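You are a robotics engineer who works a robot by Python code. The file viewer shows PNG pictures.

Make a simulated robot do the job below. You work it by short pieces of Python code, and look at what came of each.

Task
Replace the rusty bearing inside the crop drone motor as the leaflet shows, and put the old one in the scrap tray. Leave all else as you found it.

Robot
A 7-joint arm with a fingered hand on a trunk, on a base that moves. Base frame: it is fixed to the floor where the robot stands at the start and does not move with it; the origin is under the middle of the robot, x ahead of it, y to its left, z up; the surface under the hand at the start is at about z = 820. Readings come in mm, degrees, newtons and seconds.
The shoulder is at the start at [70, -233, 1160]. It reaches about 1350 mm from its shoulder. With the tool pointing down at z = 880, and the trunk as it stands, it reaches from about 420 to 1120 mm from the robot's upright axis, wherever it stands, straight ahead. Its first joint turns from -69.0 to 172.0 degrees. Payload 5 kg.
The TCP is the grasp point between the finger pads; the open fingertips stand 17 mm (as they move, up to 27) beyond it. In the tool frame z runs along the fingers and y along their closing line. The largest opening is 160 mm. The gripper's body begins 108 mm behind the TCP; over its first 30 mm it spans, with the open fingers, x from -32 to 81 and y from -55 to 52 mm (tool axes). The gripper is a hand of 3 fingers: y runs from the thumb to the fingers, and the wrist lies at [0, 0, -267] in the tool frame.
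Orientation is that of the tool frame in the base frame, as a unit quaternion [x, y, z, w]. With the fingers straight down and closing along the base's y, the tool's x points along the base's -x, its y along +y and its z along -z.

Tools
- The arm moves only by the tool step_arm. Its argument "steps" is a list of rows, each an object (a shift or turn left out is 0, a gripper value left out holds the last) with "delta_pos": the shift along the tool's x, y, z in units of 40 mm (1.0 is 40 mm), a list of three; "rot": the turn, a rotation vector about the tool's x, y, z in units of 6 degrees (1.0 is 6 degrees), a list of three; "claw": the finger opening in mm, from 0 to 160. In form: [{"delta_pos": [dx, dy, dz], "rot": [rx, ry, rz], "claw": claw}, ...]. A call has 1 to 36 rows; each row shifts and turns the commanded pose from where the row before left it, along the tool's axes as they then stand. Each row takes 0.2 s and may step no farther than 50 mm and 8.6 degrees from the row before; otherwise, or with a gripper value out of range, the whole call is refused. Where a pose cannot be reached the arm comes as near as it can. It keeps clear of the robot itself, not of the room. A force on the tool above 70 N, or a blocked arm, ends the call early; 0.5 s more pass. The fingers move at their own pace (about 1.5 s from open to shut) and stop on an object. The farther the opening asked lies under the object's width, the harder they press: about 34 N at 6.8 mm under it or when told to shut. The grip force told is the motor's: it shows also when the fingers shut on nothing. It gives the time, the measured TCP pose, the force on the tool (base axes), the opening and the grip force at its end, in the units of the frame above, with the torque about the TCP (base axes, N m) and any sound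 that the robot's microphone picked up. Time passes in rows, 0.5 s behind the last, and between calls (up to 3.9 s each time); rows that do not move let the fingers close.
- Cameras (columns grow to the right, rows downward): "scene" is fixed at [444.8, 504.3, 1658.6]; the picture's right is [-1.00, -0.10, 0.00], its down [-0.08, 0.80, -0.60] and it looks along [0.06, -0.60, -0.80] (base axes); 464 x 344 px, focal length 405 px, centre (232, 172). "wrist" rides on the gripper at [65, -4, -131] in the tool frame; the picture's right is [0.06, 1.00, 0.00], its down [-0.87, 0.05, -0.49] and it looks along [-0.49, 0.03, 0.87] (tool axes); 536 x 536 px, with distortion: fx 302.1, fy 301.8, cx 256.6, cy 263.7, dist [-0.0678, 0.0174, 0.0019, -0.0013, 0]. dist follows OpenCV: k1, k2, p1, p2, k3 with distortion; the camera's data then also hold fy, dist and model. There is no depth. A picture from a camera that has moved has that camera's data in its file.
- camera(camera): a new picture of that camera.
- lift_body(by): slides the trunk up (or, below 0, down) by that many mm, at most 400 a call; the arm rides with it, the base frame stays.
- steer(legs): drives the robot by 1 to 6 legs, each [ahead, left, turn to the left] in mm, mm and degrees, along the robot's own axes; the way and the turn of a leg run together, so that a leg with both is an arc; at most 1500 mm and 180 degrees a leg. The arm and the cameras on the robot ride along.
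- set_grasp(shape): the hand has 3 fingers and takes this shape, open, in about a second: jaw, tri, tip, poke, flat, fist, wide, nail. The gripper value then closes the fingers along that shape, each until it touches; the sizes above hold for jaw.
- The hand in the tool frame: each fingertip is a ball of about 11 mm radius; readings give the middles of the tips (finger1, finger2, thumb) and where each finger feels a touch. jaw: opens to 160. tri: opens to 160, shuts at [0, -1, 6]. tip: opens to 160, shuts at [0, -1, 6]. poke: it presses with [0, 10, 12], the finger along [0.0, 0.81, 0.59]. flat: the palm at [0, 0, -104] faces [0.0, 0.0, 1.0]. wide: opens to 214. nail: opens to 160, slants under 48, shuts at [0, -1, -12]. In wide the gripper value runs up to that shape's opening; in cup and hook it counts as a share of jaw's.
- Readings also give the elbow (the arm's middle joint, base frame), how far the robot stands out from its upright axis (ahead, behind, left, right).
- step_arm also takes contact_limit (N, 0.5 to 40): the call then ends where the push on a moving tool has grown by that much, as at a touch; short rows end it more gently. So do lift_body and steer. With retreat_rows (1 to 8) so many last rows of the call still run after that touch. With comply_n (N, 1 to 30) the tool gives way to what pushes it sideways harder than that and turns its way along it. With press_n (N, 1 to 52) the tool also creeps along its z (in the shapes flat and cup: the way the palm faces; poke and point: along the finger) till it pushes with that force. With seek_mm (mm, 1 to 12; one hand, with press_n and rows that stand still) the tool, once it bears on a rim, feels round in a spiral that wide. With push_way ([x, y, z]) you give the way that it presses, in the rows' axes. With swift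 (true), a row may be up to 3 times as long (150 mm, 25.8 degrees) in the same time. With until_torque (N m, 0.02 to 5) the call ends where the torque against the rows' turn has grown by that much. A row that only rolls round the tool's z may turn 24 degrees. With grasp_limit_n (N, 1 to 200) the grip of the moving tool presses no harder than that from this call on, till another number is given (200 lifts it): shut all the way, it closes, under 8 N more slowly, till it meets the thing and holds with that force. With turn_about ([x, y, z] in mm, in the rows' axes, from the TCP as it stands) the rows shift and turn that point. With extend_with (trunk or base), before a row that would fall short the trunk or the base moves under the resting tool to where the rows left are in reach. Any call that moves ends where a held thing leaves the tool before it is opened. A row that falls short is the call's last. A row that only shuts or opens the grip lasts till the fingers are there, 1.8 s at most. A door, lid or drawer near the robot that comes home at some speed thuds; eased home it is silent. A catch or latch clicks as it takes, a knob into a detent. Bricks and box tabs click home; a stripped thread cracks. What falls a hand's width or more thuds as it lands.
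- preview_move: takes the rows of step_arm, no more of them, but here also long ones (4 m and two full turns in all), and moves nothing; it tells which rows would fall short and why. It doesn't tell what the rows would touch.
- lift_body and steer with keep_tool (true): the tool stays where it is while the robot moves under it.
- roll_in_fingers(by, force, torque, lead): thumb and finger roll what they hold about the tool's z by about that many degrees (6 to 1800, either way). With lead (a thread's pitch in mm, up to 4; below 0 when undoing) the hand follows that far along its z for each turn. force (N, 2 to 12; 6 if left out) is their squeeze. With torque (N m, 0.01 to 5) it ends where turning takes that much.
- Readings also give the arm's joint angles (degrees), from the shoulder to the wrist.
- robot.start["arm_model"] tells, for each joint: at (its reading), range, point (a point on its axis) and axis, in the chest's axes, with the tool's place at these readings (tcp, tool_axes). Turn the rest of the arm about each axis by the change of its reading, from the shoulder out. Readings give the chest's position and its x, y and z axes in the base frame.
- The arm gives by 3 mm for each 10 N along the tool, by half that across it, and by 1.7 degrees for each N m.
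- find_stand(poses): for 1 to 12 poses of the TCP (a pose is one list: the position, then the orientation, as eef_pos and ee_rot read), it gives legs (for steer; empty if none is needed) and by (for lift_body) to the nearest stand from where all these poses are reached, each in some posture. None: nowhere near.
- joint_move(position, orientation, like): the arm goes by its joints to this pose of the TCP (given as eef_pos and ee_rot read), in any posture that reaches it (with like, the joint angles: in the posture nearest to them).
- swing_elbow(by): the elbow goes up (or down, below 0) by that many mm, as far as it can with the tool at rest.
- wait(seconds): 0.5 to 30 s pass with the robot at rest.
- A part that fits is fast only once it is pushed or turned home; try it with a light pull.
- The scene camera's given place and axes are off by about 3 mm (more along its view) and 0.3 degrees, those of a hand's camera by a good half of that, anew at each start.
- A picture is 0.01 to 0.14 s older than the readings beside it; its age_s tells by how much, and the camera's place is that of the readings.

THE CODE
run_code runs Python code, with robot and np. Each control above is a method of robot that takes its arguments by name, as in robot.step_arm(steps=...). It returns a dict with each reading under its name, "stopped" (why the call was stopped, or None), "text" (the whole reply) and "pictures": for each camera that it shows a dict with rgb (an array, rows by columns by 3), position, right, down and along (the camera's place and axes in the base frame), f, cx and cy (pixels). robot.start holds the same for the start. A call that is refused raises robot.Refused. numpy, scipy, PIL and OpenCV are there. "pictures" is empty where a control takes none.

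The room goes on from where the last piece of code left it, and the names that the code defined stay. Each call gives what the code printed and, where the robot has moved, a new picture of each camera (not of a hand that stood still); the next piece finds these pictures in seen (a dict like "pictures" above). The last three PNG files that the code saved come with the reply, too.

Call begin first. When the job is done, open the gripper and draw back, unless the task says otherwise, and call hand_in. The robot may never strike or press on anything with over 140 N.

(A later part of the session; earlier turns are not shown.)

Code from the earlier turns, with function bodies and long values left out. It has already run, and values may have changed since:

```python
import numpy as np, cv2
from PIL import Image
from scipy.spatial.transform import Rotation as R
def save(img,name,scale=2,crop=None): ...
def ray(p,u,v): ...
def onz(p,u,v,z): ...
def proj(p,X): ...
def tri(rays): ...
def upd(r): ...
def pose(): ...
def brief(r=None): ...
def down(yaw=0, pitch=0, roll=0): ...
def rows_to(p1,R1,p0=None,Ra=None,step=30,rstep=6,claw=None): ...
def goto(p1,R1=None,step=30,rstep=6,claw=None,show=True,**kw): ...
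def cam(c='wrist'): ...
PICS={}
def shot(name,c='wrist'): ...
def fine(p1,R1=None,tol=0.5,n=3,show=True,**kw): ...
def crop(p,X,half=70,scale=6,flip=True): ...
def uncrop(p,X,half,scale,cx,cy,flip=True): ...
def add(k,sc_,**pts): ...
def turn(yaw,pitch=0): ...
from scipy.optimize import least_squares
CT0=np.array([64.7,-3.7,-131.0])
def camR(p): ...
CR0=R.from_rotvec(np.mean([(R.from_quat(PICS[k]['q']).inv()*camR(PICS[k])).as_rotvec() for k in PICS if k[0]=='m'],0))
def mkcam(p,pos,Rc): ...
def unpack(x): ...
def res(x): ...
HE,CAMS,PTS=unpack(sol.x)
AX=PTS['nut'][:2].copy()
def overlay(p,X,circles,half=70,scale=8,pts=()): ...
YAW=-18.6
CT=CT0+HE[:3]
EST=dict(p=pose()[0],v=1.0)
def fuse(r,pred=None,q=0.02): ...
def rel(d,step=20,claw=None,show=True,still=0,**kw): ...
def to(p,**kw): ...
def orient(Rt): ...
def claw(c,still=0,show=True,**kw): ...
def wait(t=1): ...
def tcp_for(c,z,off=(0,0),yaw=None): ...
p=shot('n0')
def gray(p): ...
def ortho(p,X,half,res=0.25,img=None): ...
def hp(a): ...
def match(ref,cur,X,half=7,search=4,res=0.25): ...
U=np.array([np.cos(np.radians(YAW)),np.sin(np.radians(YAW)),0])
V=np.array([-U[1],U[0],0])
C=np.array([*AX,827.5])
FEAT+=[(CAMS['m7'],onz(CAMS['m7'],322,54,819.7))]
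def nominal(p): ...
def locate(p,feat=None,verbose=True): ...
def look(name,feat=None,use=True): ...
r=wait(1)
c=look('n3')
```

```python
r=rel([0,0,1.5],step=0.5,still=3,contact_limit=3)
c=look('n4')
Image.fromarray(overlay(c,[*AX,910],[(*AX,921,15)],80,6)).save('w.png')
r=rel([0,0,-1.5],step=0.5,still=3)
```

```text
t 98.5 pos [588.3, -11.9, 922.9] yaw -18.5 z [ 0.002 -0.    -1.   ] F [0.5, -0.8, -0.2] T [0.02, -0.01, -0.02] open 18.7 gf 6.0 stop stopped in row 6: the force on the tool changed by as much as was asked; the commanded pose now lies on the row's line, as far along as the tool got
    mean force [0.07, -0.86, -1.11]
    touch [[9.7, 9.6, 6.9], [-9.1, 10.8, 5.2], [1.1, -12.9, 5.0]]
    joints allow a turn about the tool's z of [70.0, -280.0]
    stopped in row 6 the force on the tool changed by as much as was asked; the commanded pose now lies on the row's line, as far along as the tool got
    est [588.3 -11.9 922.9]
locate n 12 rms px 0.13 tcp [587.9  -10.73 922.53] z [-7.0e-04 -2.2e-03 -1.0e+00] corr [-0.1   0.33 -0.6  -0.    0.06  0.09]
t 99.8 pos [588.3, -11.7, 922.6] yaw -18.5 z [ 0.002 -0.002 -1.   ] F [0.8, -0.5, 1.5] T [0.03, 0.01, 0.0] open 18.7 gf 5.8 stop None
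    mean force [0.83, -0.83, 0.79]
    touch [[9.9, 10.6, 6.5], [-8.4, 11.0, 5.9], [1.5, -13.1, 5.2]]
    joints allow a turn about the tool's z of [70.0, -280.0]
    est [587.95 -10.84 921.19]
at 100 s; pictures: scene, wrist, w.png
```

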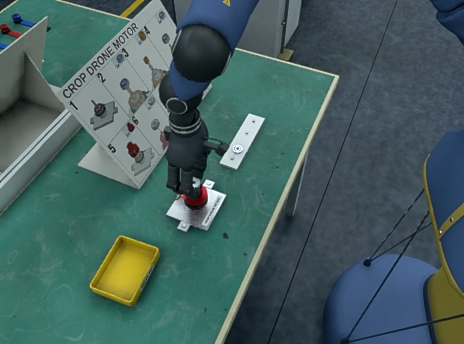

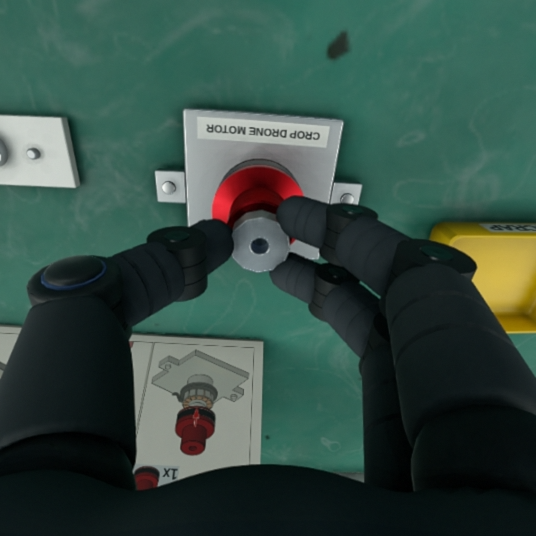

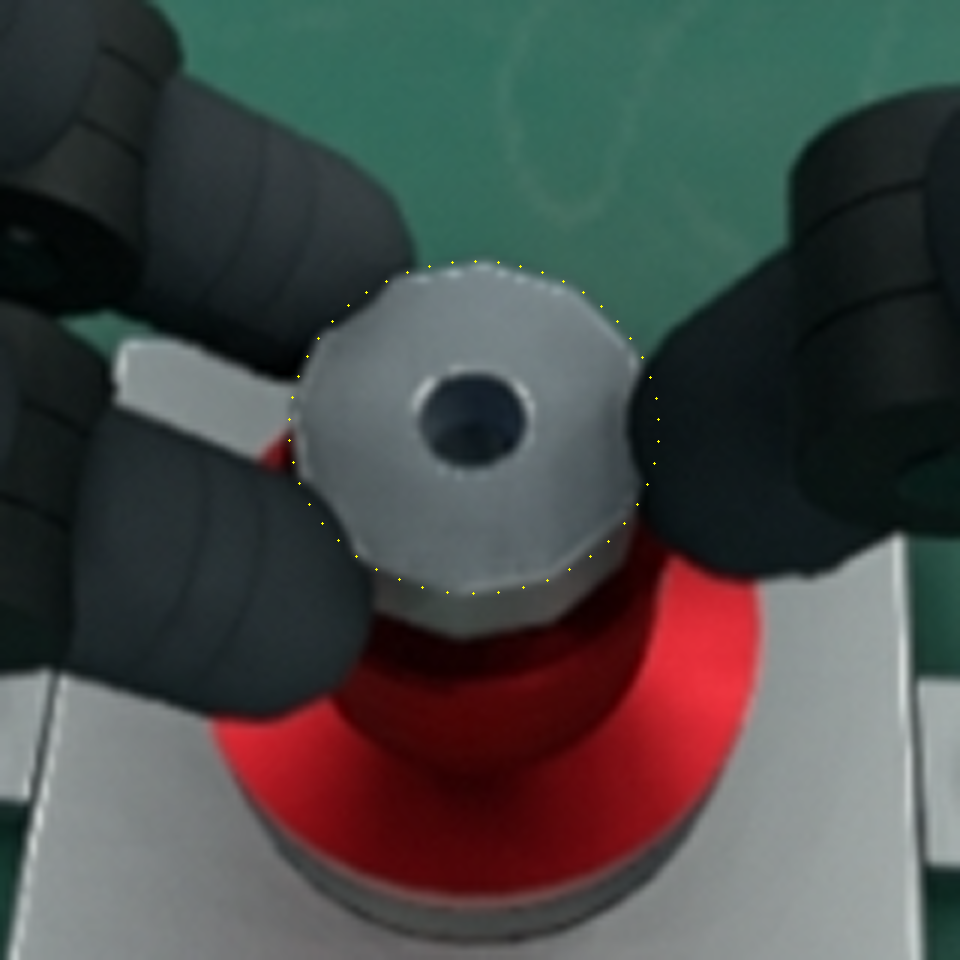

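```python
r=claw(0,still=3,grasp_limit_n=20)
rows=[dict(rot=[0,0,-2.5/6]) for i in range(6)]+[{},{},{}]
r=upd(robot.step_arm(steps=rows,until_torque=0.5,turn_about=[0.3,1.3,0])); brief(r)
c=look('n5',use=False)
Image.fromarray(overlay(c,[*AX,910],[(*AX,921,15)],80,6)).save('w.png')
```

```text
t 100.7 pos [588.2, -12.0, 922.2] yaw -18.5 z [ 0.002 -0.    -1.   ] F [0.5, -2.3, -0.5] T [0.07, -0.04, -0.02] open 18.7 gf 19.9 stop None
    mean force [0.6, -1.45, 0.34]
    touch [[10.4, 11.1, 6.8], [-9.0, 12.3, 9.3], [0.8, -12.7, 3.9]]
    joints allow a turn about the tool's z of [70.0, -280.0]
    tips [[15.6, 16.7, 5.8], [-15.9, 16.4, 6.3], [0.2, -20.7, 4.2]]
t 102.6 pos [587.9, -11.5, 921.3] yaw -3.8 z [ 0.004  0.002 -1.   ] F [3.1, 0.5, -0.3] T [0.24, -0.1, -0.03] open 18.0 gf 20.1 stop None
    mean force [3.13, 0.9, 0.28]
    touch [[8.8, 15.0, 17.0], [-9.1, 13.7, 17.3], [0.5, -12.1, 2.9]]
    joints allow a turn about the tool's z of [80.0, -270.0]
locate n 10 rms px 0.09 tcp [588.4  -10.91 921.56] z [ 0.0027  0.0045 -1.    ] corr [ 0.67  0.25 -0.58  0.07 -0.05  0.07]
at 103 s; pictures: scene, wrist, w.png
```

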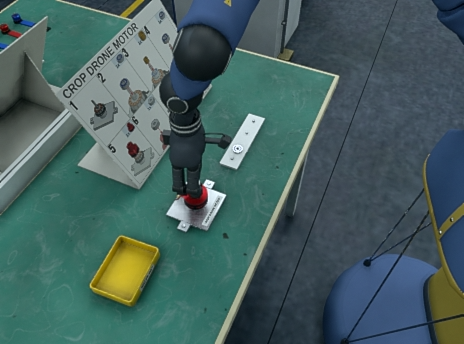

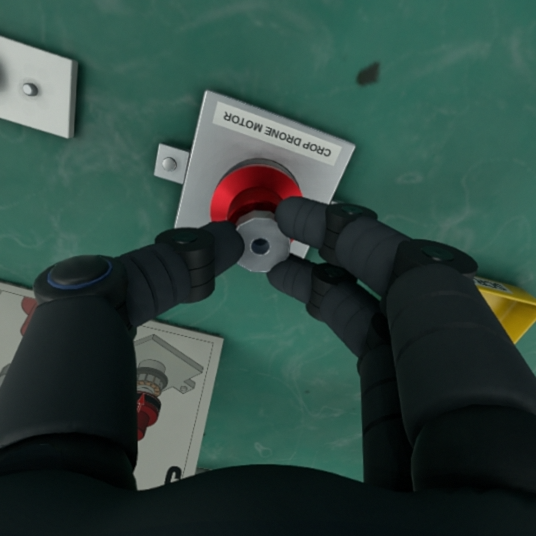

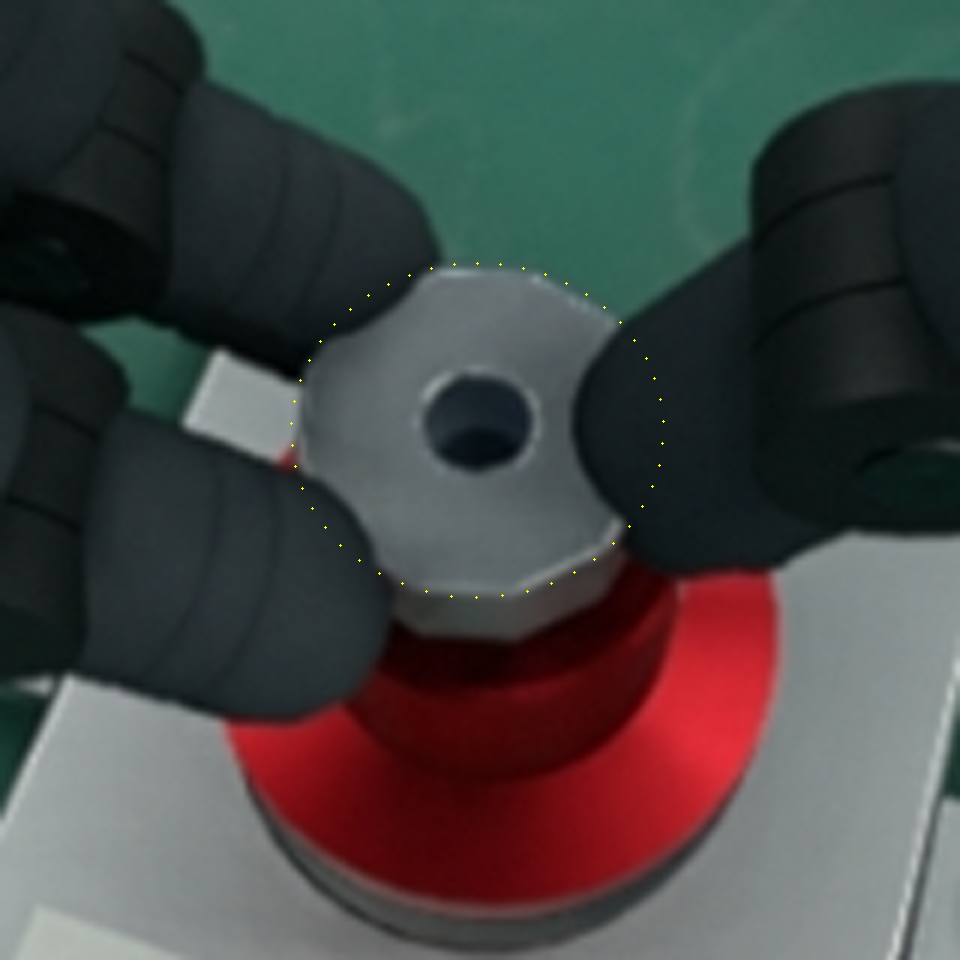

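```python
print(r['text'])
r=claw(40)
orient(down(YAW)); 
to(tcp_for(AX,924,(0,1.4)),still=1)
c=look('n6')
def orgb(c,X,half,res=0.1): return ortho(c,np.array(X,float),half,res,img=c['rgb'])
Image.fromarray(np.hstack([orgb(CAMS[k],[*AX,921],20,0.1) for k in ['n2','n5','n6']])).save('w.png')
```

```text
time_s: 102.6
eef_pos: [587.9, -11.5, 921.3]
ee_rot: [0.033, 0.999, 0.001, 0.002]
contact_force: [3.1, 0.5, -0.3]
mean force: [3.13, 0.9, 0.28]
wrist_torque: [0.24, -0.1, -0.03]
opening: 18.0
finger_force: 20.1
shape: tip
fingertips: [[15.6, 16.7, 5.8], [-14.9, 16.2, 5.8], [-0.1, -18.2, 2.6]]
touch: [[8.8, 15.0, 17.0], [-9.1, 13.7, 17.3], [0.5, -12.1, 2.9]]
joint angles: [126.5, 15.9, -125.6, 107.8, -56.5, 25.8, 92.3]
elbow: [393.1, -360.4, 1474.7]
joints allow a turn about the tool's z of: [80.0, -270.0]
trunk travel left (down, up): [-551.0, 389.0]
robot x, y, heading: [-131.5, -1.5, 0.0]
stands out: [769.0, 280.0, 280.0, 449.0]
chest position: [-123.8, -2.4, 1160.2]
chest axes: [[1.0, -0.0019, -0.0049], [0.0019, 1.0, 0.0023], [0.0049, -0.0024, 1.0]]
t 103.6 pos [586.7, -11.5, 922.7] yaw -3.8 z [-0.    -0.004 -1.   ] F [0.2, 0.3, 0.8] T [-0.01, 0.02, -0.01] open 41.1 gf 0.0 stop None
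    mean force [1.26, -0.17, 0.14]
    joints allow a turn about the tool's z of [80.0, -270.0]
    tips [[15.1, 31.3, 5.9], [-14.6, 31.3, 5.1], [0.2, -32.5, 4.3]]
t 104.9 pos [587.0, -10.9, 924.4] yaw -18.1 z [-0.002  0.    -1.   ] F [0.6, -0.1, 0.5] T [-0.01, 0.01, 0.02] open 41.1 gf 0.1 stop None
    joints allow a turn about the tool's z of [70.0, -280.0]
    est [587.35 -10.88 924.09]
locate n 11 rms px 0.06 tcp [587.25  -9.92 923.65] z [-0.0021 -0.0023 -1.    ] corr [ 0.02  0.44 -0.52  0.05  0.02  0.03]
at 105 s; pictures: scene, wrist, w.png
```

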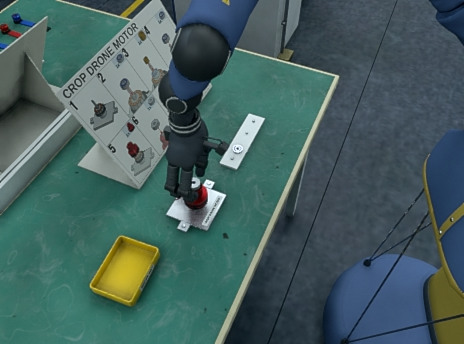

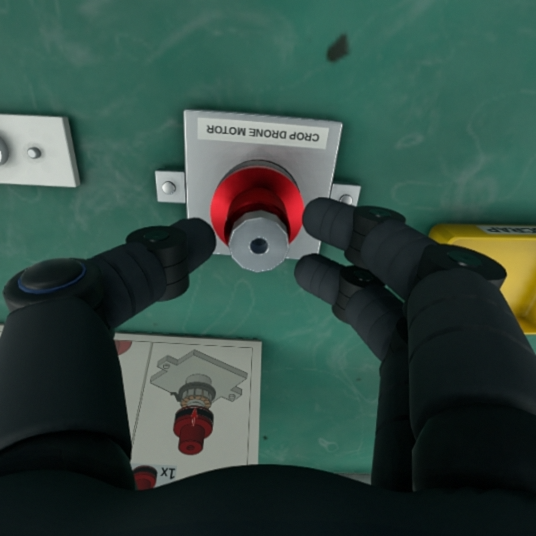

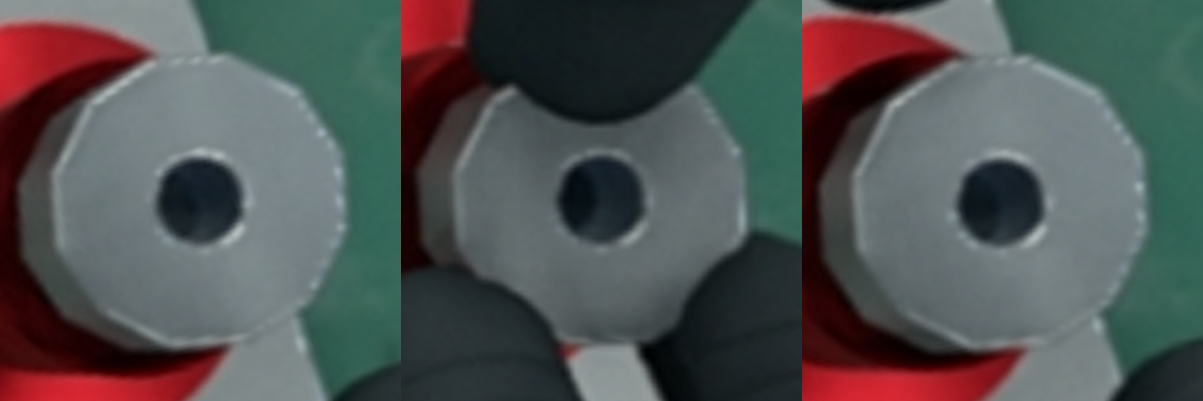

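```python
to(tcp_for(AX,923.3,(0,1.2)),still=1)
r=upd(robot.roll_in_fingers(by=-100,force=8,lead=-1.25)); print(r['text'])
c=look('n7')
Image.fromarray(np.hstack([orgb(CAMS[k],[*AX,921],20,0.1) for k in ['n2','n6','n7']])).save('w.png')
```

```text
t 105.5 pos [589.0, -11.5, 924.0] yaw -18.1 z [-0.004  0.003 -1.   ] F [-0.1, 0.1, -0.6] T [0.01, 0.01, 0.01] open 41.1 gf 0.0 stop None
    joints allow a turn about the tool's z of [70.0, -280.0]
    est [587.67 -10.77 923.38]
time_s: 121.7
eef_pos: [591.8, -7.4, 924.6]
ee_rot: [-0.356, 0.935, 0.0, 0.001]
contact_force: [0.1, -1.5, -0.2]
mean force: [-0.27, -0.36, 1.09]
wrist_torque: [0.0, -0.02, 0.02]
opening: 27.5
finger_force: 0.0
shape: tip
fingertips: [[15.8, 23.4, 5.5], [-14.9, 24.0, 6.0], [0.2, -24.6, 4.9]]
joint angles: [112.3, 21.3, -104.9, 104.7, -78.5, 17.9, 40.7]
elbow: [437.0, -403.3, 1354.4]
trunk travel left (down, up): [-551.0, 389.0]
robot x, y, heading: [-131.5, -1.5, 0.0]
stands out: [785.0, 280.0, 280.0, 488.0]
chest position: [-123.3, -2.9, 1159.5]
chest axes: [[1.0, -0.002, -0.0049], [0.002, 1.0, 0.0026], [0.0049, -0.0026, 1.0]]
fingers rolled: -100.0
strokes: 3
locate n 9 rms px 0.26 tcp [592.62  -7.64 924.63] z [ 0.0035  0.0019 -1.    ] corr [ 0.16 -0.6  -0.61  0.04 -0.01  0.06]
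at 122 s; pictures: scene, wrist, w.png
```

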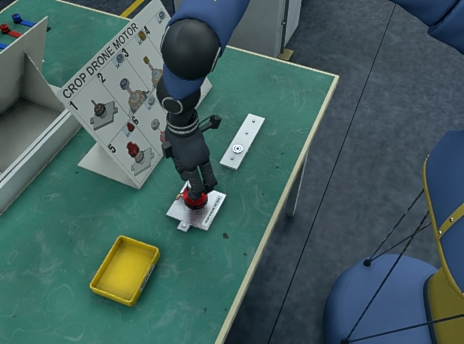

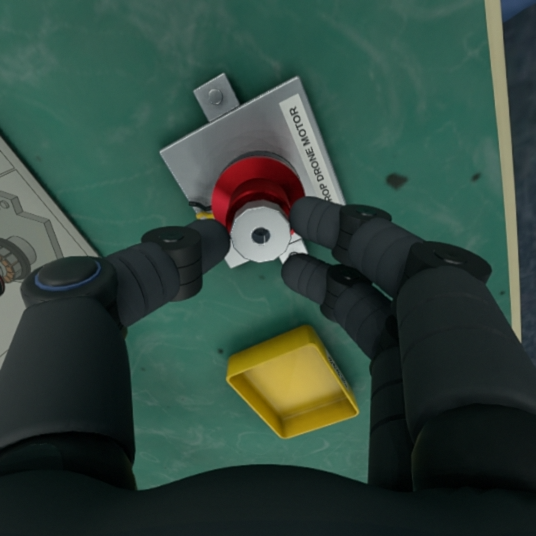

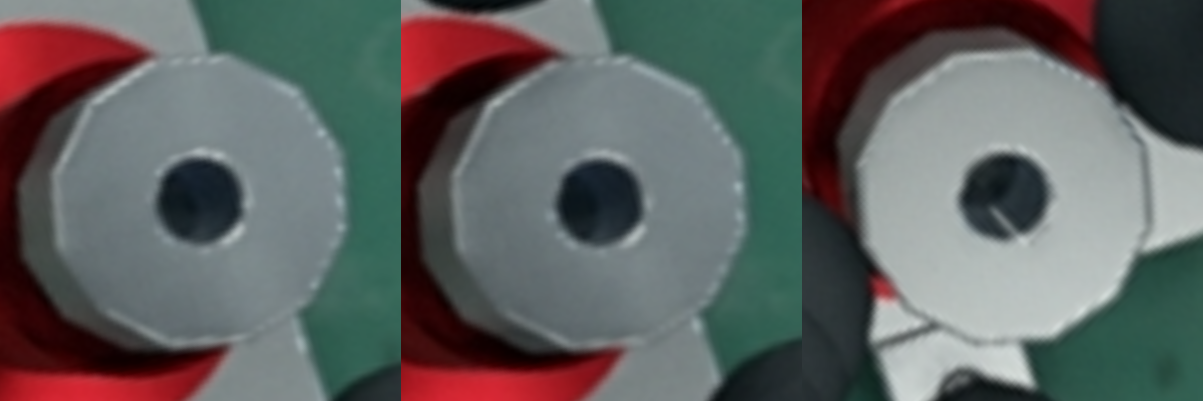

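```python
from scipy.ndimage import map_coordinates
def sample(c,P,img=None):
    uv=proj(c,P.reshape(-1,3)); g=gray(c) if img is None else img
    return map_coordinates(g,[uv[:,1],uv[:,0]],order=3,mode='nearest').reshape(P.shape[:-1])
def cur_yaw(): 
    m=pose()[1].as_matrix(); return np.degrees(np.arctan2(-m[1,0],-m[0,0]))
def annot(c,z=921,half=20):
    im=orgb(c,[*AX,z],half,0.1).copy()[::-1].copy()
    n=im.shape[0]//2
    for a in range(0,360,30):
        d=np.array([np.cos(np.radians(a)),-np.sin(np.radians(a))])
        cv2.line(im,tuple((n+d*155).astype(int)),tuple((n+d*175).astype(int)),(255,255,0),1)
    cv2.drawMarker(im,(n,n),(0,255,255),cv2.MARKER_CROSS,14)
    return im
claw(42)
orient(down(YAW)); look('t')
to(tcp_for(AX,923.3,(0,1.3)),still=1); c=look('n8')
to(tcp_for(AX,923.3,(0,1.3)),still=1)
r=claw(0,still=3,grasp_limit_n=8)
ims=[annot(c)]
for i in range(5):
    r=upd(robot.step_arm(steps=[dict(rot=[0,0,-8/6])],turn_about=[0.2,1.3,0])); brief(r)
    c=look('t',use=False); ims.append(annot(c))
Image.fromarray(np.vstack([np.hstack(ims[:3]),np.hstack(ims[3:])])).save('w.png')
```

```text
t 122.5 pos [591.8, -7.4, 924.6] yaw 41.7 z [ 0.002  0.001 -1.   ] F [0.1, -1.1, 0.3] T [0.02, 0.0, -0.02] open 41.9 gf 0.0 stop None
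    mean force [-0.07, 0.23, 0.1]
    joints allow a turn about the tool's z of [130.0, -220.0]
    tips [[14.8, 31.7, 6.5], [-14.8, 32.8, 6.1], [0.5, -32.9, 4.8]]
locate n 12 rms px 0.06 tcp [592.1   -7.22 924.99] z [-2.8e-03  4.0e-04 -1.0e+00] corr [ 0.52 -0.11  0.16 -0.01 -0.06 -0.06]
t 125.5 pos [586.9, -10.8, 922.6] yaw -18.3 z [-0.002  0.    -1.   ] F [-0.1, -0.2, -1.0] T [-0.01, -0.02, 0.02] open 42.3 gf 0.0 stop None
    joints allow a turn about the tool's z of [70.0, -280.0]
    est [587.41 -10.78 923.22]
locate n 11 rms px 0.06 tcp [587.79 -10.87 922.82] z [-2.8e-03  9.0e-04 -1.0e+00] corr [ 0.72 -0.5  -0.45 -0.07 -0.05  0.07]
t 126.0 pos [586.0, -12.2, 924.4] yaw -18.3 z [-0.002  0.    -1.   ] F [0.0, 0.0, -0.7] T [0.02, 0.0, -0.02] open 42.3 gf 0.0 stop None
    joints allow a turn about the tool's z of [70.0, -280.0]
    est [587.32 -10.93 923.42]
t 128.1 pos [585.9, -12.2, 924.4] yaw -18.3 z [-0.004  0.001 -1.   ] F [-1.2, -0.8, 0.4] T [-0.01, 0.0, 0.0] open 18.1 gf 6.6 stop None
    mean force [-0.12, -0.1, 0.12]
    touch [[8.2, 12.4, 6.7], [-10.0, 11.0, 5.8], [0.3, -11.8, 5.0]]
    joints allow a turn about the tool's z of [70.0, -280.0]
    tips [[15.5, 18.1, 7.1], [-14.7, 18.6, 6.2], [0.3, -22.6, 4.7]]
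t 128.8 pos [587.0, -11.3, 924.1] yaw -10.6 z [ 0.001  0.006 -1.   ] F [-1.3, -1.4, -0.4] T [-0.03, 0.02, -0.06] open 17.9 gf 8.1 stop None
    touch [[7.7, 11.5, 6.3], [-9.9, 10.8, 7.5], [1.5, -13.0, 6.1]]
    joints allow a turn about the tool's z of [80.0, -280.0]
locate n 10 rms px 0.08 tcp [587.33 -10.93 923.23] z [ 0.0017  0.0046 -1.    ] corr [ 0.1   0.12 -0.39  0.03 -0.    0.1 ]
t 129.5 pos [586.8, -11.3, 923.6] yaw -2.5 z [-0.002  0.002 -1.   ] F [-0.8, -1.7, 0.4] T [0.0, -0.01, -0.04] open 19.1 gf 7.8 stop None
    touch [[8.3, 11.9, 10.3], [-8.9, 11.8, 9.6], [0.6, -11.8, 5.4]]
    joints allow a turn about the tool's z of [80.0, -270.0]
locate n 10 rms px 0.12 tcp [587.19 -11.01 922.77] z [-0.0014  0.0027 -1.    ] corr [-0.05  0.01 -0.65  0.03  0.04  0.1 ]
t 130.2 pos [586.7, -11.3, 924.2] yaw 5.5 z [-0.004  0.004 -1.   ] F [-1.8, -1.8, 0.1] T [0.03, -0.06, -0.08] open 17.4 gf 8.4 stop None
    touch [[9.1, 10.7, 6.4], [-9.1, 13.9, 10.3], [0.0, -11.0, 5.0]]
    joints allow a turn about the tool's z of [90.0, -260.0]
locate n 11 rms px 0.14 tcp [587.23 -11.08 923.18] z [-0.0049  0.0048 -1.    ] corr [ 0.03 -0.49 -1.52 -0.01  0.05  0.12]
t 130.8 pos [586.5, -11.1, 924.3] yaw 13.3 z [ 0.002  0.    -1.   ] F [-0.4, -2.3, 1.7] T [0.07, 0.04, -0.22] open 17.4 gf 7.9 stop None
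    touch [[10.2, 10.9, 11.1], [-8.9, 13.6, 9.4], [-1.4, -12.3, 5.4]]
    joints allow a turn about the tool's z of [100.0, -250.0]
locate n 11 rms px 0.19 tcp [587.09 -10.94 923.21] z [-7.e-04  9.e-04 -1.e+00] corr [ 0.18  0.09 -0.5   0.06  0.01  0.06]
t 131.3 pos [587.4, -11.3, 924.5] yaw 21.0 z [-0.003  0.004 -1.   ] F [-0.5, -3.0, 2.0] T [0.01, 0.05, -0.25] open 17.6 gf 7.7 stop None
    touch [[10.3, 12.2, 9.4], [-9.1, 11.8, 6.2], [-2.7, -12.0, 5.9]]
    joints allow a turn about the tool's z of [110.0, -240.0]
locate n 12 rms px 0.22 tcp [587.89 -11.41 923.52] z [-0.0016  0.0061 -1.    ] corr [-0.09 -0.24 -0.73  0.05  0.02  0.02]
at 131 s; pictures: scene, wrist, w.png
```

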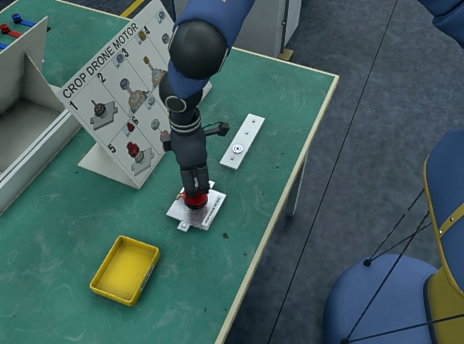

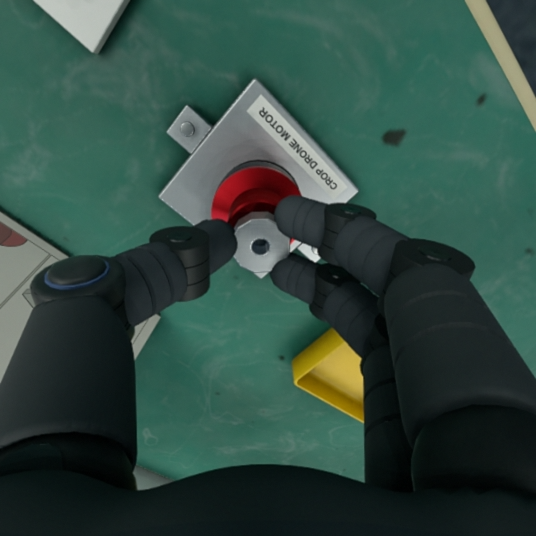

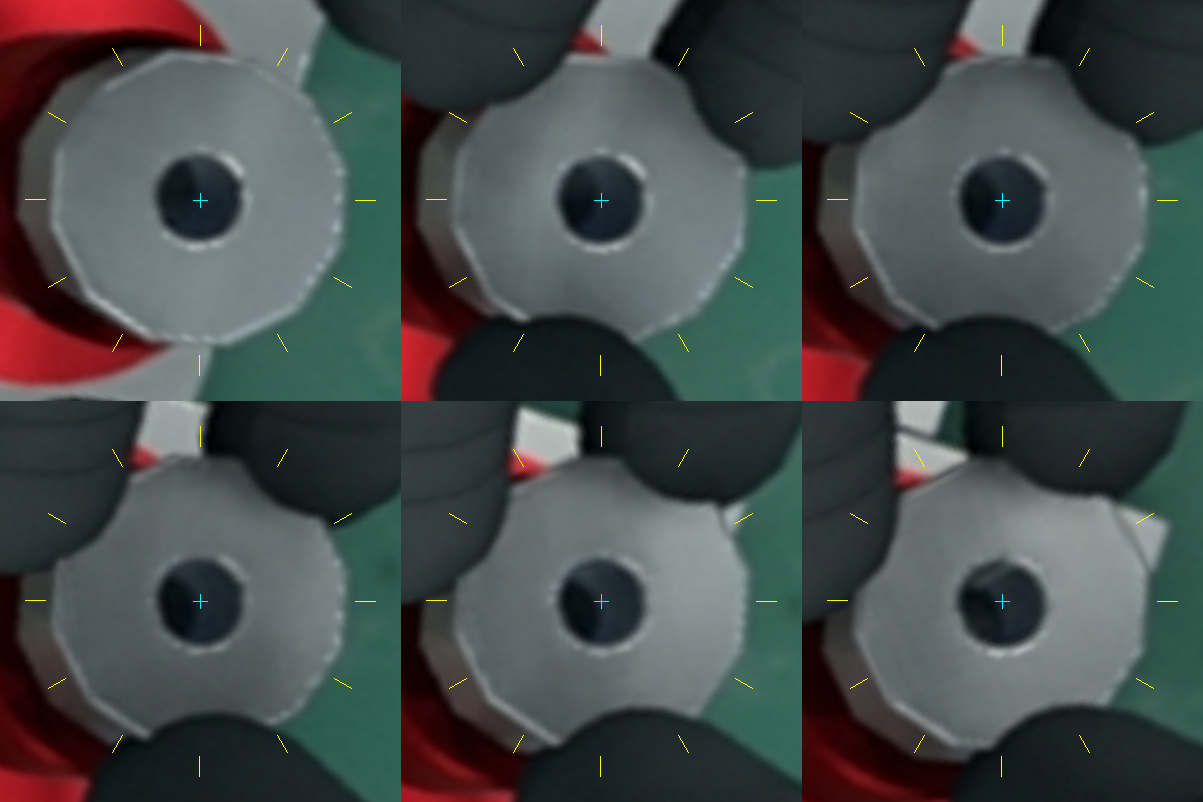

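```python
claw(42)
look('t')
to(tcp_for(AX,923.6,(0,1.3),yaw=cur_yaw()),still=1); c=look('n9')
r=claw(0,still=3,grasp_limit_n=8)
ims=[annot(c)]
for i in range(5):
    r=upd(robot.step_arm(steps=[dict(rot=[0,0,8/6])],turn_about=[0.2,1.3,0])); brief(r)
    c=look('t',use=False); ims.append(annot(c))
Image.fromarray(np.vstack([np.hstack(ims[:3]),np.hstack(ims[3:])])).save('w.png')
save(PICS['b']['rgb'][::-1,::-1].copy(),'leaf_b.png',8,(180,140,380,260))
save(PICS['a']['rgb'][::-1,::-1].copy(),'leaf_a.png',8,(185,220,400,340))
```

```text
t 132.5 pos [587.2, -10.9, 924.4] yaw 21.3 z [-0.003  0.006 -1.   ] F [0.0, 0.2, 0.4] T [0.02, 0.01, -0.02] open 41.1 gf 0.0 stop None
    mean force [0.05, -1.02, 0.39]
    joints allow a turn about the tool's z of [110.0, -240.0]
    tips [[15.1, 31.2, 6.8], [-14.6, 30.7, 5.4], [-0.6, -33.0, 4.8]]
locate n 13 rms px 0.36 tcp [587.58 -10.82 923.37] z [-5.0e-04  5.4e-03 -1.0e+00] corr [-0.08  0.1  -0.36  0.14  0.03  0.16]
t 133.0 pos [589.1, -11.3, 923.5] yaw 21.3 z [-0.003  0.006 -1.   ] F [-0.2, -0.8, -0.1] T [0.06, 0.0, 0.0] open 41.3 gf 0.0 stop None
    joints allow a turn about the tool's z of [110.0, -240.0]
    est [588.44 -10.81 923.59]
locate n 13 rms px 0.58 tcp [588.74 -10.93 923.17] z [-0.0021  0.0056 -1.    ] corr [-0.36  0.02 -0.83  0.11  0.08  0.07]
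t 135.1 pos [589.2, -11.6, 923.1] yaw 21.3 z [-0.003  0.006 -1.   ] F [0.3, -0.7, -0.1] T [-0.02, -0.01, -0.07] open 18.4 gf 6.6 stop None
    mean force [0.35, -0.46, 0.01]
    touch [[10.3, 11.2, 6.2], [-7.7, 12.2, 7.4], [-1.5, -11.5, 4.7]]
    joints allow a turn about the tool's z of [110.0, -240.0]
    tips [[14.9, 18.6, 5.9], [-15.1, 18.2, 5.9], [0.4, -22.2, 4.3]]
t 135.8 pos [589.2, -11.8, 923.4] yaw 13.3 z [ 0.001  0.008 -1.   ] F [1.3, -1.4, -0.2] T [0.07, -0.01, 0.06] open 18.1 gf 5.2 stop None
    touch [[10.0, 11.6, 8.2], [-7.4, 14.6, 12.4], [-2.1, -12.0, 5.3]]
    joints allow a turn about the tool's z of [100.0, -250.0]
locate n 11 rms px 0.19 tcp [588.78 -11.43 923.06] z [-0.0029  0.0076 -1.    ] corr [ 0.5  -0.04 -0.49  0.03 -0.02  0.08]
t 136.4 pos [588.8, -11.8, 923.5] yaw 5.5 z [-0.002  0.004 -1.   ] F [-0.1, -1.2, 1.3] T [0.01, 0.01, 0.07] open 18.2 gf 6.5 stop None
    touch [[9.3, 11.1, 6.3], [-9.4, 11.4, 10.4], [-0.6, -10.3, 4.5]]
    joints allow a turn about the tool's z of [90.0, -260.0]
locate n 11 rms px 0.13 tcp [588.44 -11.46 923.15] z [-0.0036  0.005  -1.    ] corr [-0.1   0.01 -0.62  0.04  0.07  0.05]
t 137.0 pos [587.2, -10.8, 923.3] yaw -2.4 z [-0.002  0.006 -1.   ] F [-1.0, -1.9, 0.7] T [-0.02, 0.0, 0.12] open 17.0 gf 8.5 stop None
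    touch [[9.3, 11.5, 6.4], [-8.8, 10.4, 7.6], [0.5, -12.6, 5.8]]
    joints allow a turn about the tool's z of [80.0, -270.0]
locate n 10 rms px 0.10 tcp [587.66 -10.99 923.2 ] z [-0.0028  0.0063 -1.    ] corr [ 0.51 -0.1   0.26  0.03 -0.04  0.08]
t 137.6 pos [585.9, -12.0, 923.8] yaw -10.2 z [-0.006 -0.001 -1.   ] F [-3.5, -1.9, -0.8] T [-0.01, 0.01, 0.27] open 17.7 gf 8.3 stop None
    touch [[8.2, 12.1, 5.5], [-10.2, 11.5, 6.0], [2.2, -12.0, 3.6]]
    joints allow a turn about the tool's z of [80.0, -280.0]
locate n 10 rms px 0.09 tcp [586.94 -11.19 923.56] z [-0.0059 -0.0015 -1.    ] corr [ 0.38  0.24 -0.27  0.06 -0.03  0.09]
t 138.1 pos [585.1, -10.3, 923.9] yaw -18.1 z [-0.006  0.001 -1.   ] F [-10.0, -1.5, -0.7] T [-0.03, 0.1, 0.29] open 17.8 gf 7.8 stop None
    touch [[7.4, 12.0, 5.5], [-11.1, 10.5, 6.0], [-0.6, -11.0, 3.7]]
    joints allow a turn about the tool's z of [70.0, -280.0]
locate n 11 rms px 0.05 tcp [585.76 -10.53 923.54] z [-0.0047 -0.002  -1.    ] corr [ 0.36 -0.5  -0.14 -0.07 -0.03  0.17]
at 138 s; pictures: scene, wrist, w.png, leaf_b.png, leaf_a.png
```

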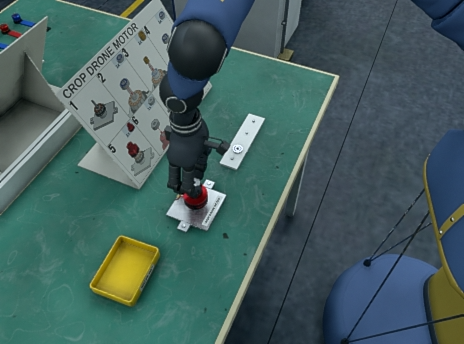

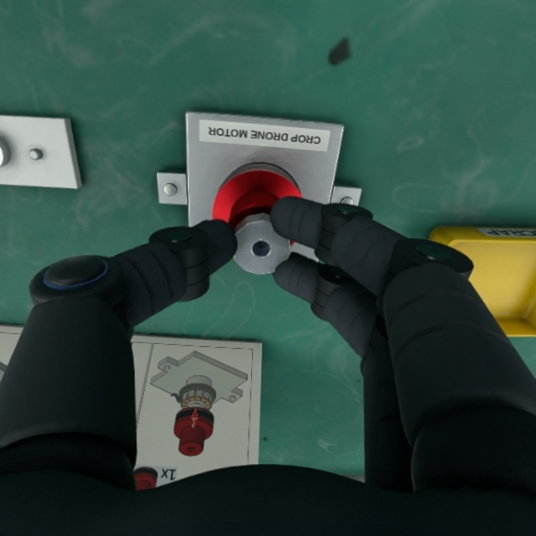

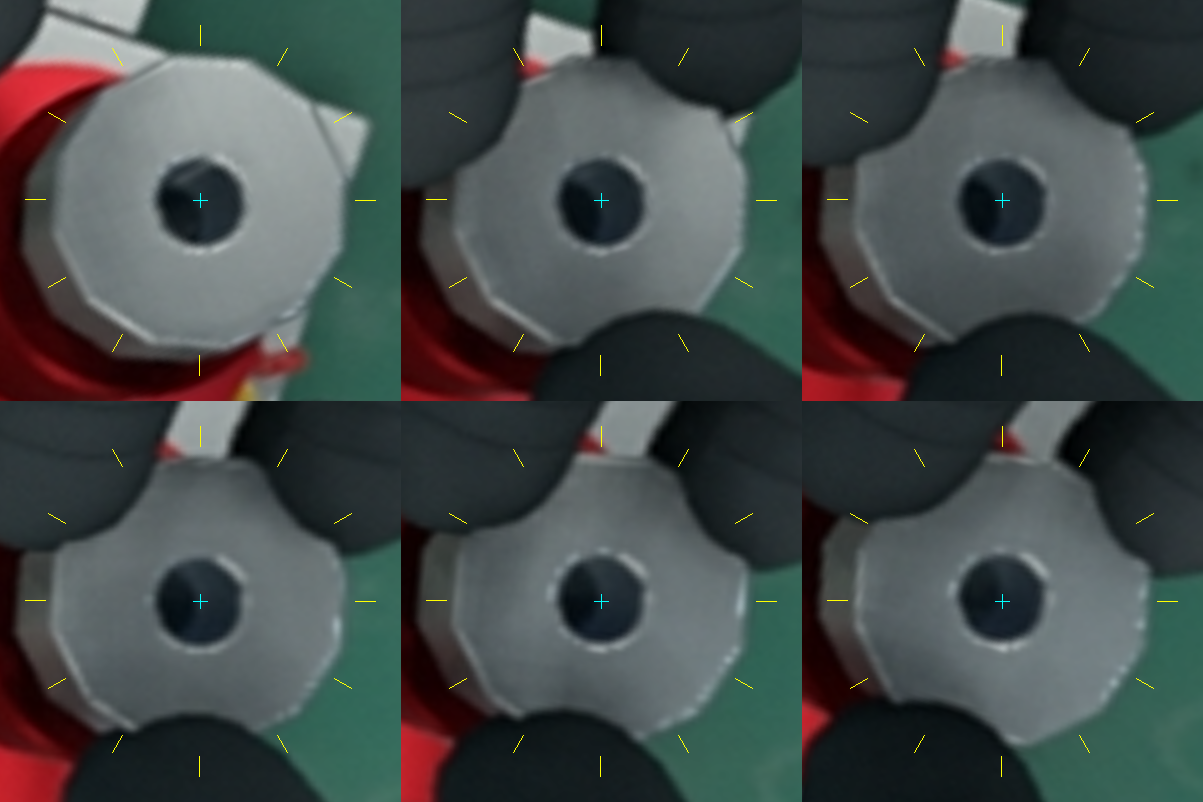

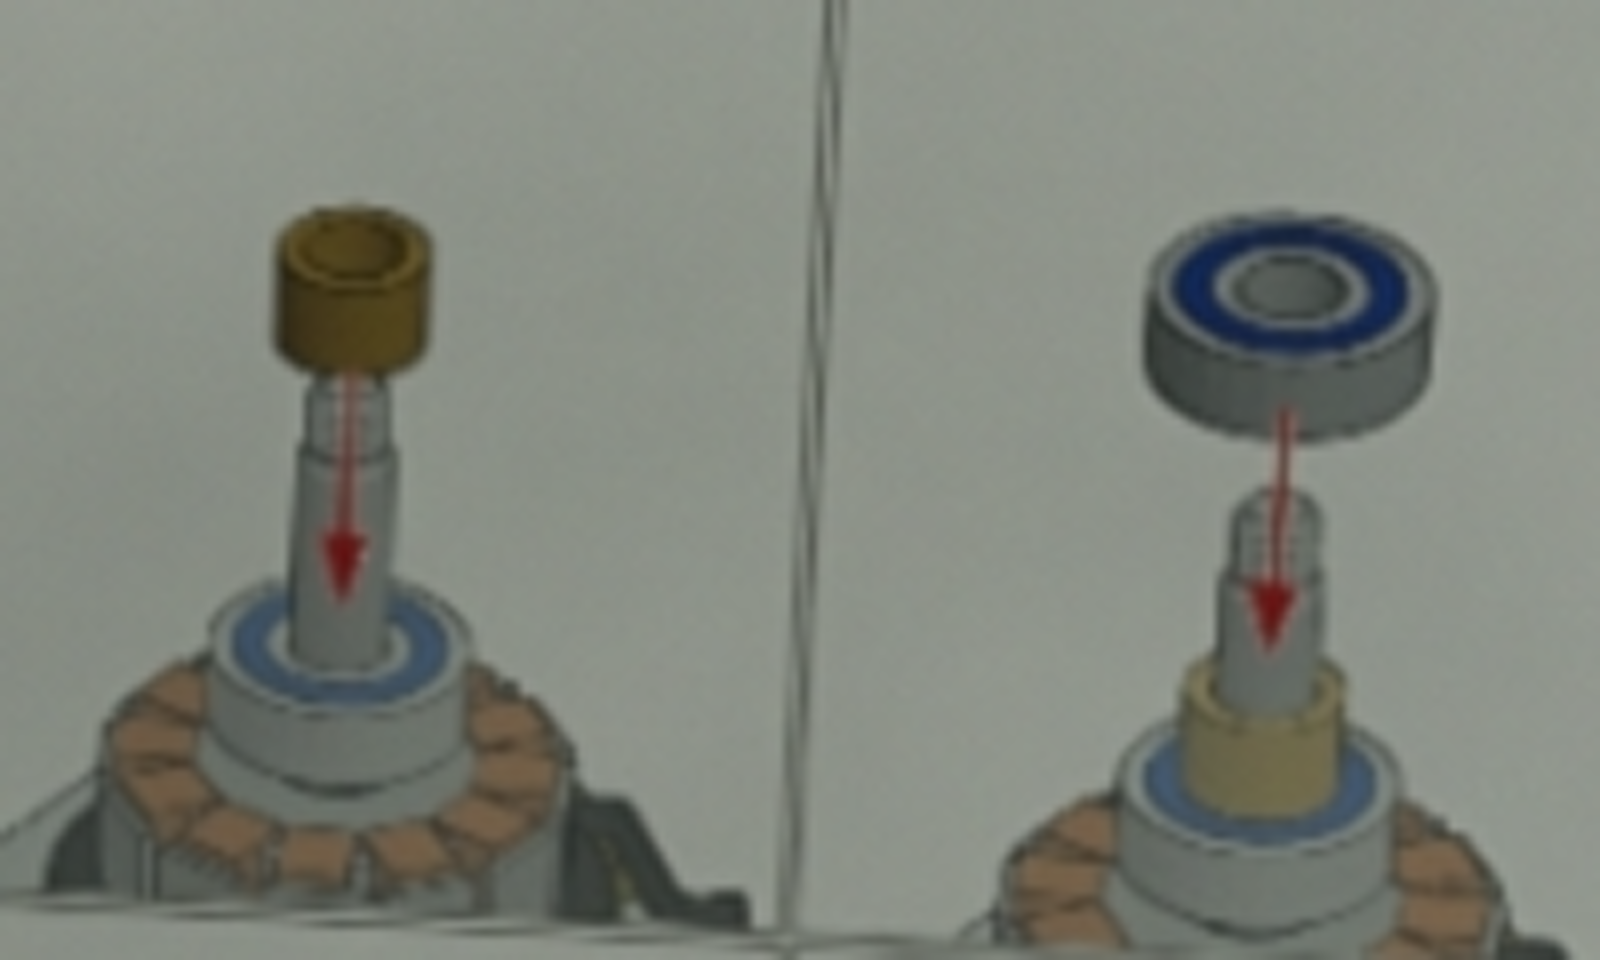

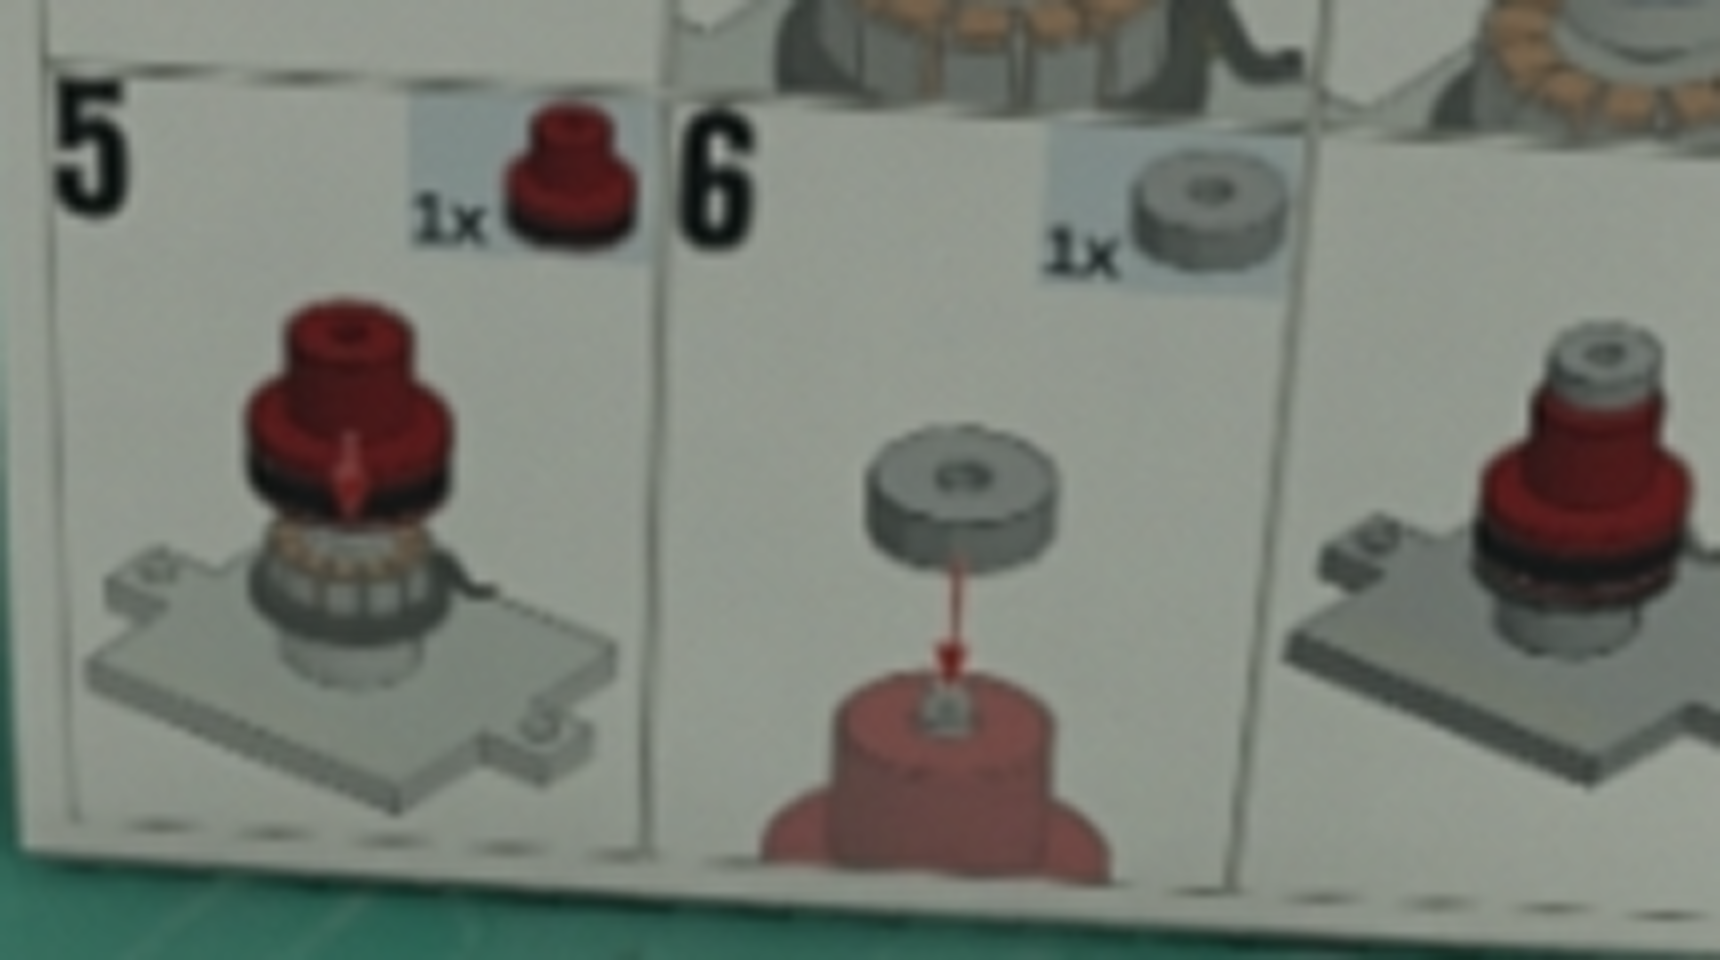

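```python
claw(42)
orient(down(YAW)); look('t')
to(tcp_for(AX,923.3,(0,1.3)),still=1); c=look('n10')
r=claw(0,still=3,grasp_limit_n=14)
ims=[annot(c)]
for i in range(5):
    r=rel([0,0,1.2],still=2)
    c=look('t',use=False); ims.append(annot(c))
    if r['mean force'][2]<-13: break
while len(ims)<6: ims.append(ims[0]*0)
Image.fromarray(np.vstack([np.hstack(ims[:3]),np.hstack(ims[3:])])).save('w.png')
```

```text
t 140.5 pos [585.2, -12.3, 922.6] yaw -17.5 z [-0.01   0.003 -1.   ] F [0.5, 0.2, 0.1] T [-0.01, 0.01, 0.0] open 41.3 gf 0.1 stop None
    mean force [-0.37, -0.24, 0.68]
    joints allow a turn about the tool's z of [70.0, -280.0]
    tips [[15.0, 32.0, 6.1], [-15.3, 31.1, 7.5], [0.0, -33.1, 5.6]]
locate n 12 rms px 0.65 tcp [587.88 -10.61 923.83] z [ 0.0086 -0.003  -1.    ] corr [ 0.01  0.41 -0.19  0.03 -0.03  0.09]
t 141.8 pos [587.0, -10.9, 925.3] yaw -19.5 z [ 0.01  -0.002 -1.   ] F [0.3, 0.9, -0.1] T [0.0, 0.01, -0.02] open 41.9 gf 0.0 stop None
    joints allow a turn about the tool's z of [70.0, -290.0]
    est [587.42 -10.79 923.51]
locate n 12 rms px 0.86 tcp [587.32 -10.71 923.42] z [ 0.0081 -0.005  -1.    ] corr [-0.04 -0.09 -1.6  -0.01 -0.02  0.06]
t 143.9 pos [587.1, -11.3, 925.0] yaw -19.5 z [ 0.01  -0.004 -1.   ] F [-0.2, -2.3, 1.0] T [-0.03, -0.02, -0.01] open 17.1 gf 10.0 stop None
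    mean force [0.03, -0.37, 0.18]
    touch [[10.6, 11.5, 6.5], [-9.7, 11.9, 7.1], [-0.5, -12.7, 5.9]]
    joints allow a turn about the tool's z of [70.0, -290.0]
    tips [[15.5, 18.5, 5.6], [-14.9, 18.8, 6.1], [0.6, -20.8, 5.1]]
t 144.6 pos [587.1, -11.0, 925.2] yaw -19.6 z [ 0.007 -0.005 -1.   ] F [-0.2, -3.2, -0.3] T [-0.03, -0.01, -0.02] open 16.8 gf 14.3 stop None
    mean force [0.18, -2.75, -0.61]
    touch [[10.0, 11.6, 6.1], [-9.1, 12.4, 7.4], [0.0, -11.9, 4.2]]
    joints allow a turn about the tool's z of [70.0, -290.0]
    est [587.29 -10.74 924.68]
locate n 11 rms px 0.06 tcp [587.5  -10.7  923.19] z [ 0.0074 -0.0068 -0.9999] corr [-0.01 -0.17 -1.72 -0.04  0.01  0.08]
t 145.3 pos [587.0, -11.0, 925.4] yaw -19.6 z [ 0.007 -0.005 -1.   ] F [-1.2, -3.7, -2.3] T [-0.05, -0.03, 0.01] open 16.3 gf 14.3 stop None
    mean force [0.41, -3.11, -3.15]
    touch [[9.2, 10.7, 5.7], [-9.9, 11.9, 7.0], [-0.1, -12.2, 5.2]]
    joints allow a turn about the tool's z of [70.0, -290.0]
    est [587.26 -10.78 925.82]
locate n 11 rms px 0.08 tcp [587.47 -10.67 923.46] z [ 0.0072 -0.007  -0.9999] corr [ 0.03 -0.14 -1.7  -0.03  0.    0.08]
t 146.0 pos [587.1, -11.2, 925.8] yaw -19.6 z [ 0.007 -0.005 -1.   ] F [0.0, -2.2, -6.1] T [-0.03, -0.01, 0.02] open 16.2 gf 14.2 stop None
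    mean force [0.43, -1.82, -6.71]
    touch [[9.6, 11.0, 6.9], [-9.0, 12.8, 7.2], [0.3, -11.9, 4.9]]
    joints allow a turn about the tool's z of [70.0, -290.0]
    est [587.23 -10.84 926.84]
locate n 11 rms px 0.06 tcp [587.48 -10.88 923.87] z [ 0.0071 -0.0064 -1.    ] corr [-0.   -0.18 -1.67 -0.04  0.01  0.08]
t 146.7 pos [586.7, -11.1, 924.7] yaw -19.6 z [ 0.007 -0.005 -1.   ] F [0.3, -3.0, -8.7] T [0.02, -0.01, -0.02] open 16.2 gf 14.1 stop None
    mean force [0.57, -2.64, -8.88]
    touch [[9.9, 11.5, 6.5], [-9.0, 11.4, 6.9], [-0.4, -12.4, 4.6]]
    joints allow a turn about the tool's z of [70.0, -290.0]
    est [587.15 -10.88 927.52]
locate n 11 rms px 0.07 tcp [587.31 -10.88 924.34] z [ 0.0087 -0.0053 -0.9999] corr [ 0.12 -0.15 -0.08 -0.06 -0.   -0.05]
t 147.4 pos [586.8, -11.2, 925.0] yaw -19.6 z [ 0.009 -0.006 -1.   ] F [-0.2, -1.4, -9.3] T [-0.02, 0.01, -0.01] open 15.9 gf 14.6 stop None
    mean force [0.33, -1.4, -10.13]
    touch [[10.5, 10.6, 6.1], [-8.6, 12.3, 7.0], [0.4, -11.1, 4.6]]
    joints allow a turn about the tool's z of [70.0, -290.0]
    est [586.8 -11.2 925. ]
locate n 11 rms px 0.06 tcp [587.32 -11.05 924.52] z [ 0.009  -0.0049 -0.9999] corr [ 0.17 -0.28 -0.09 -0.06 -0.01 -0.05]
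at 147 s; pictures: scene, wrist, w.png
```

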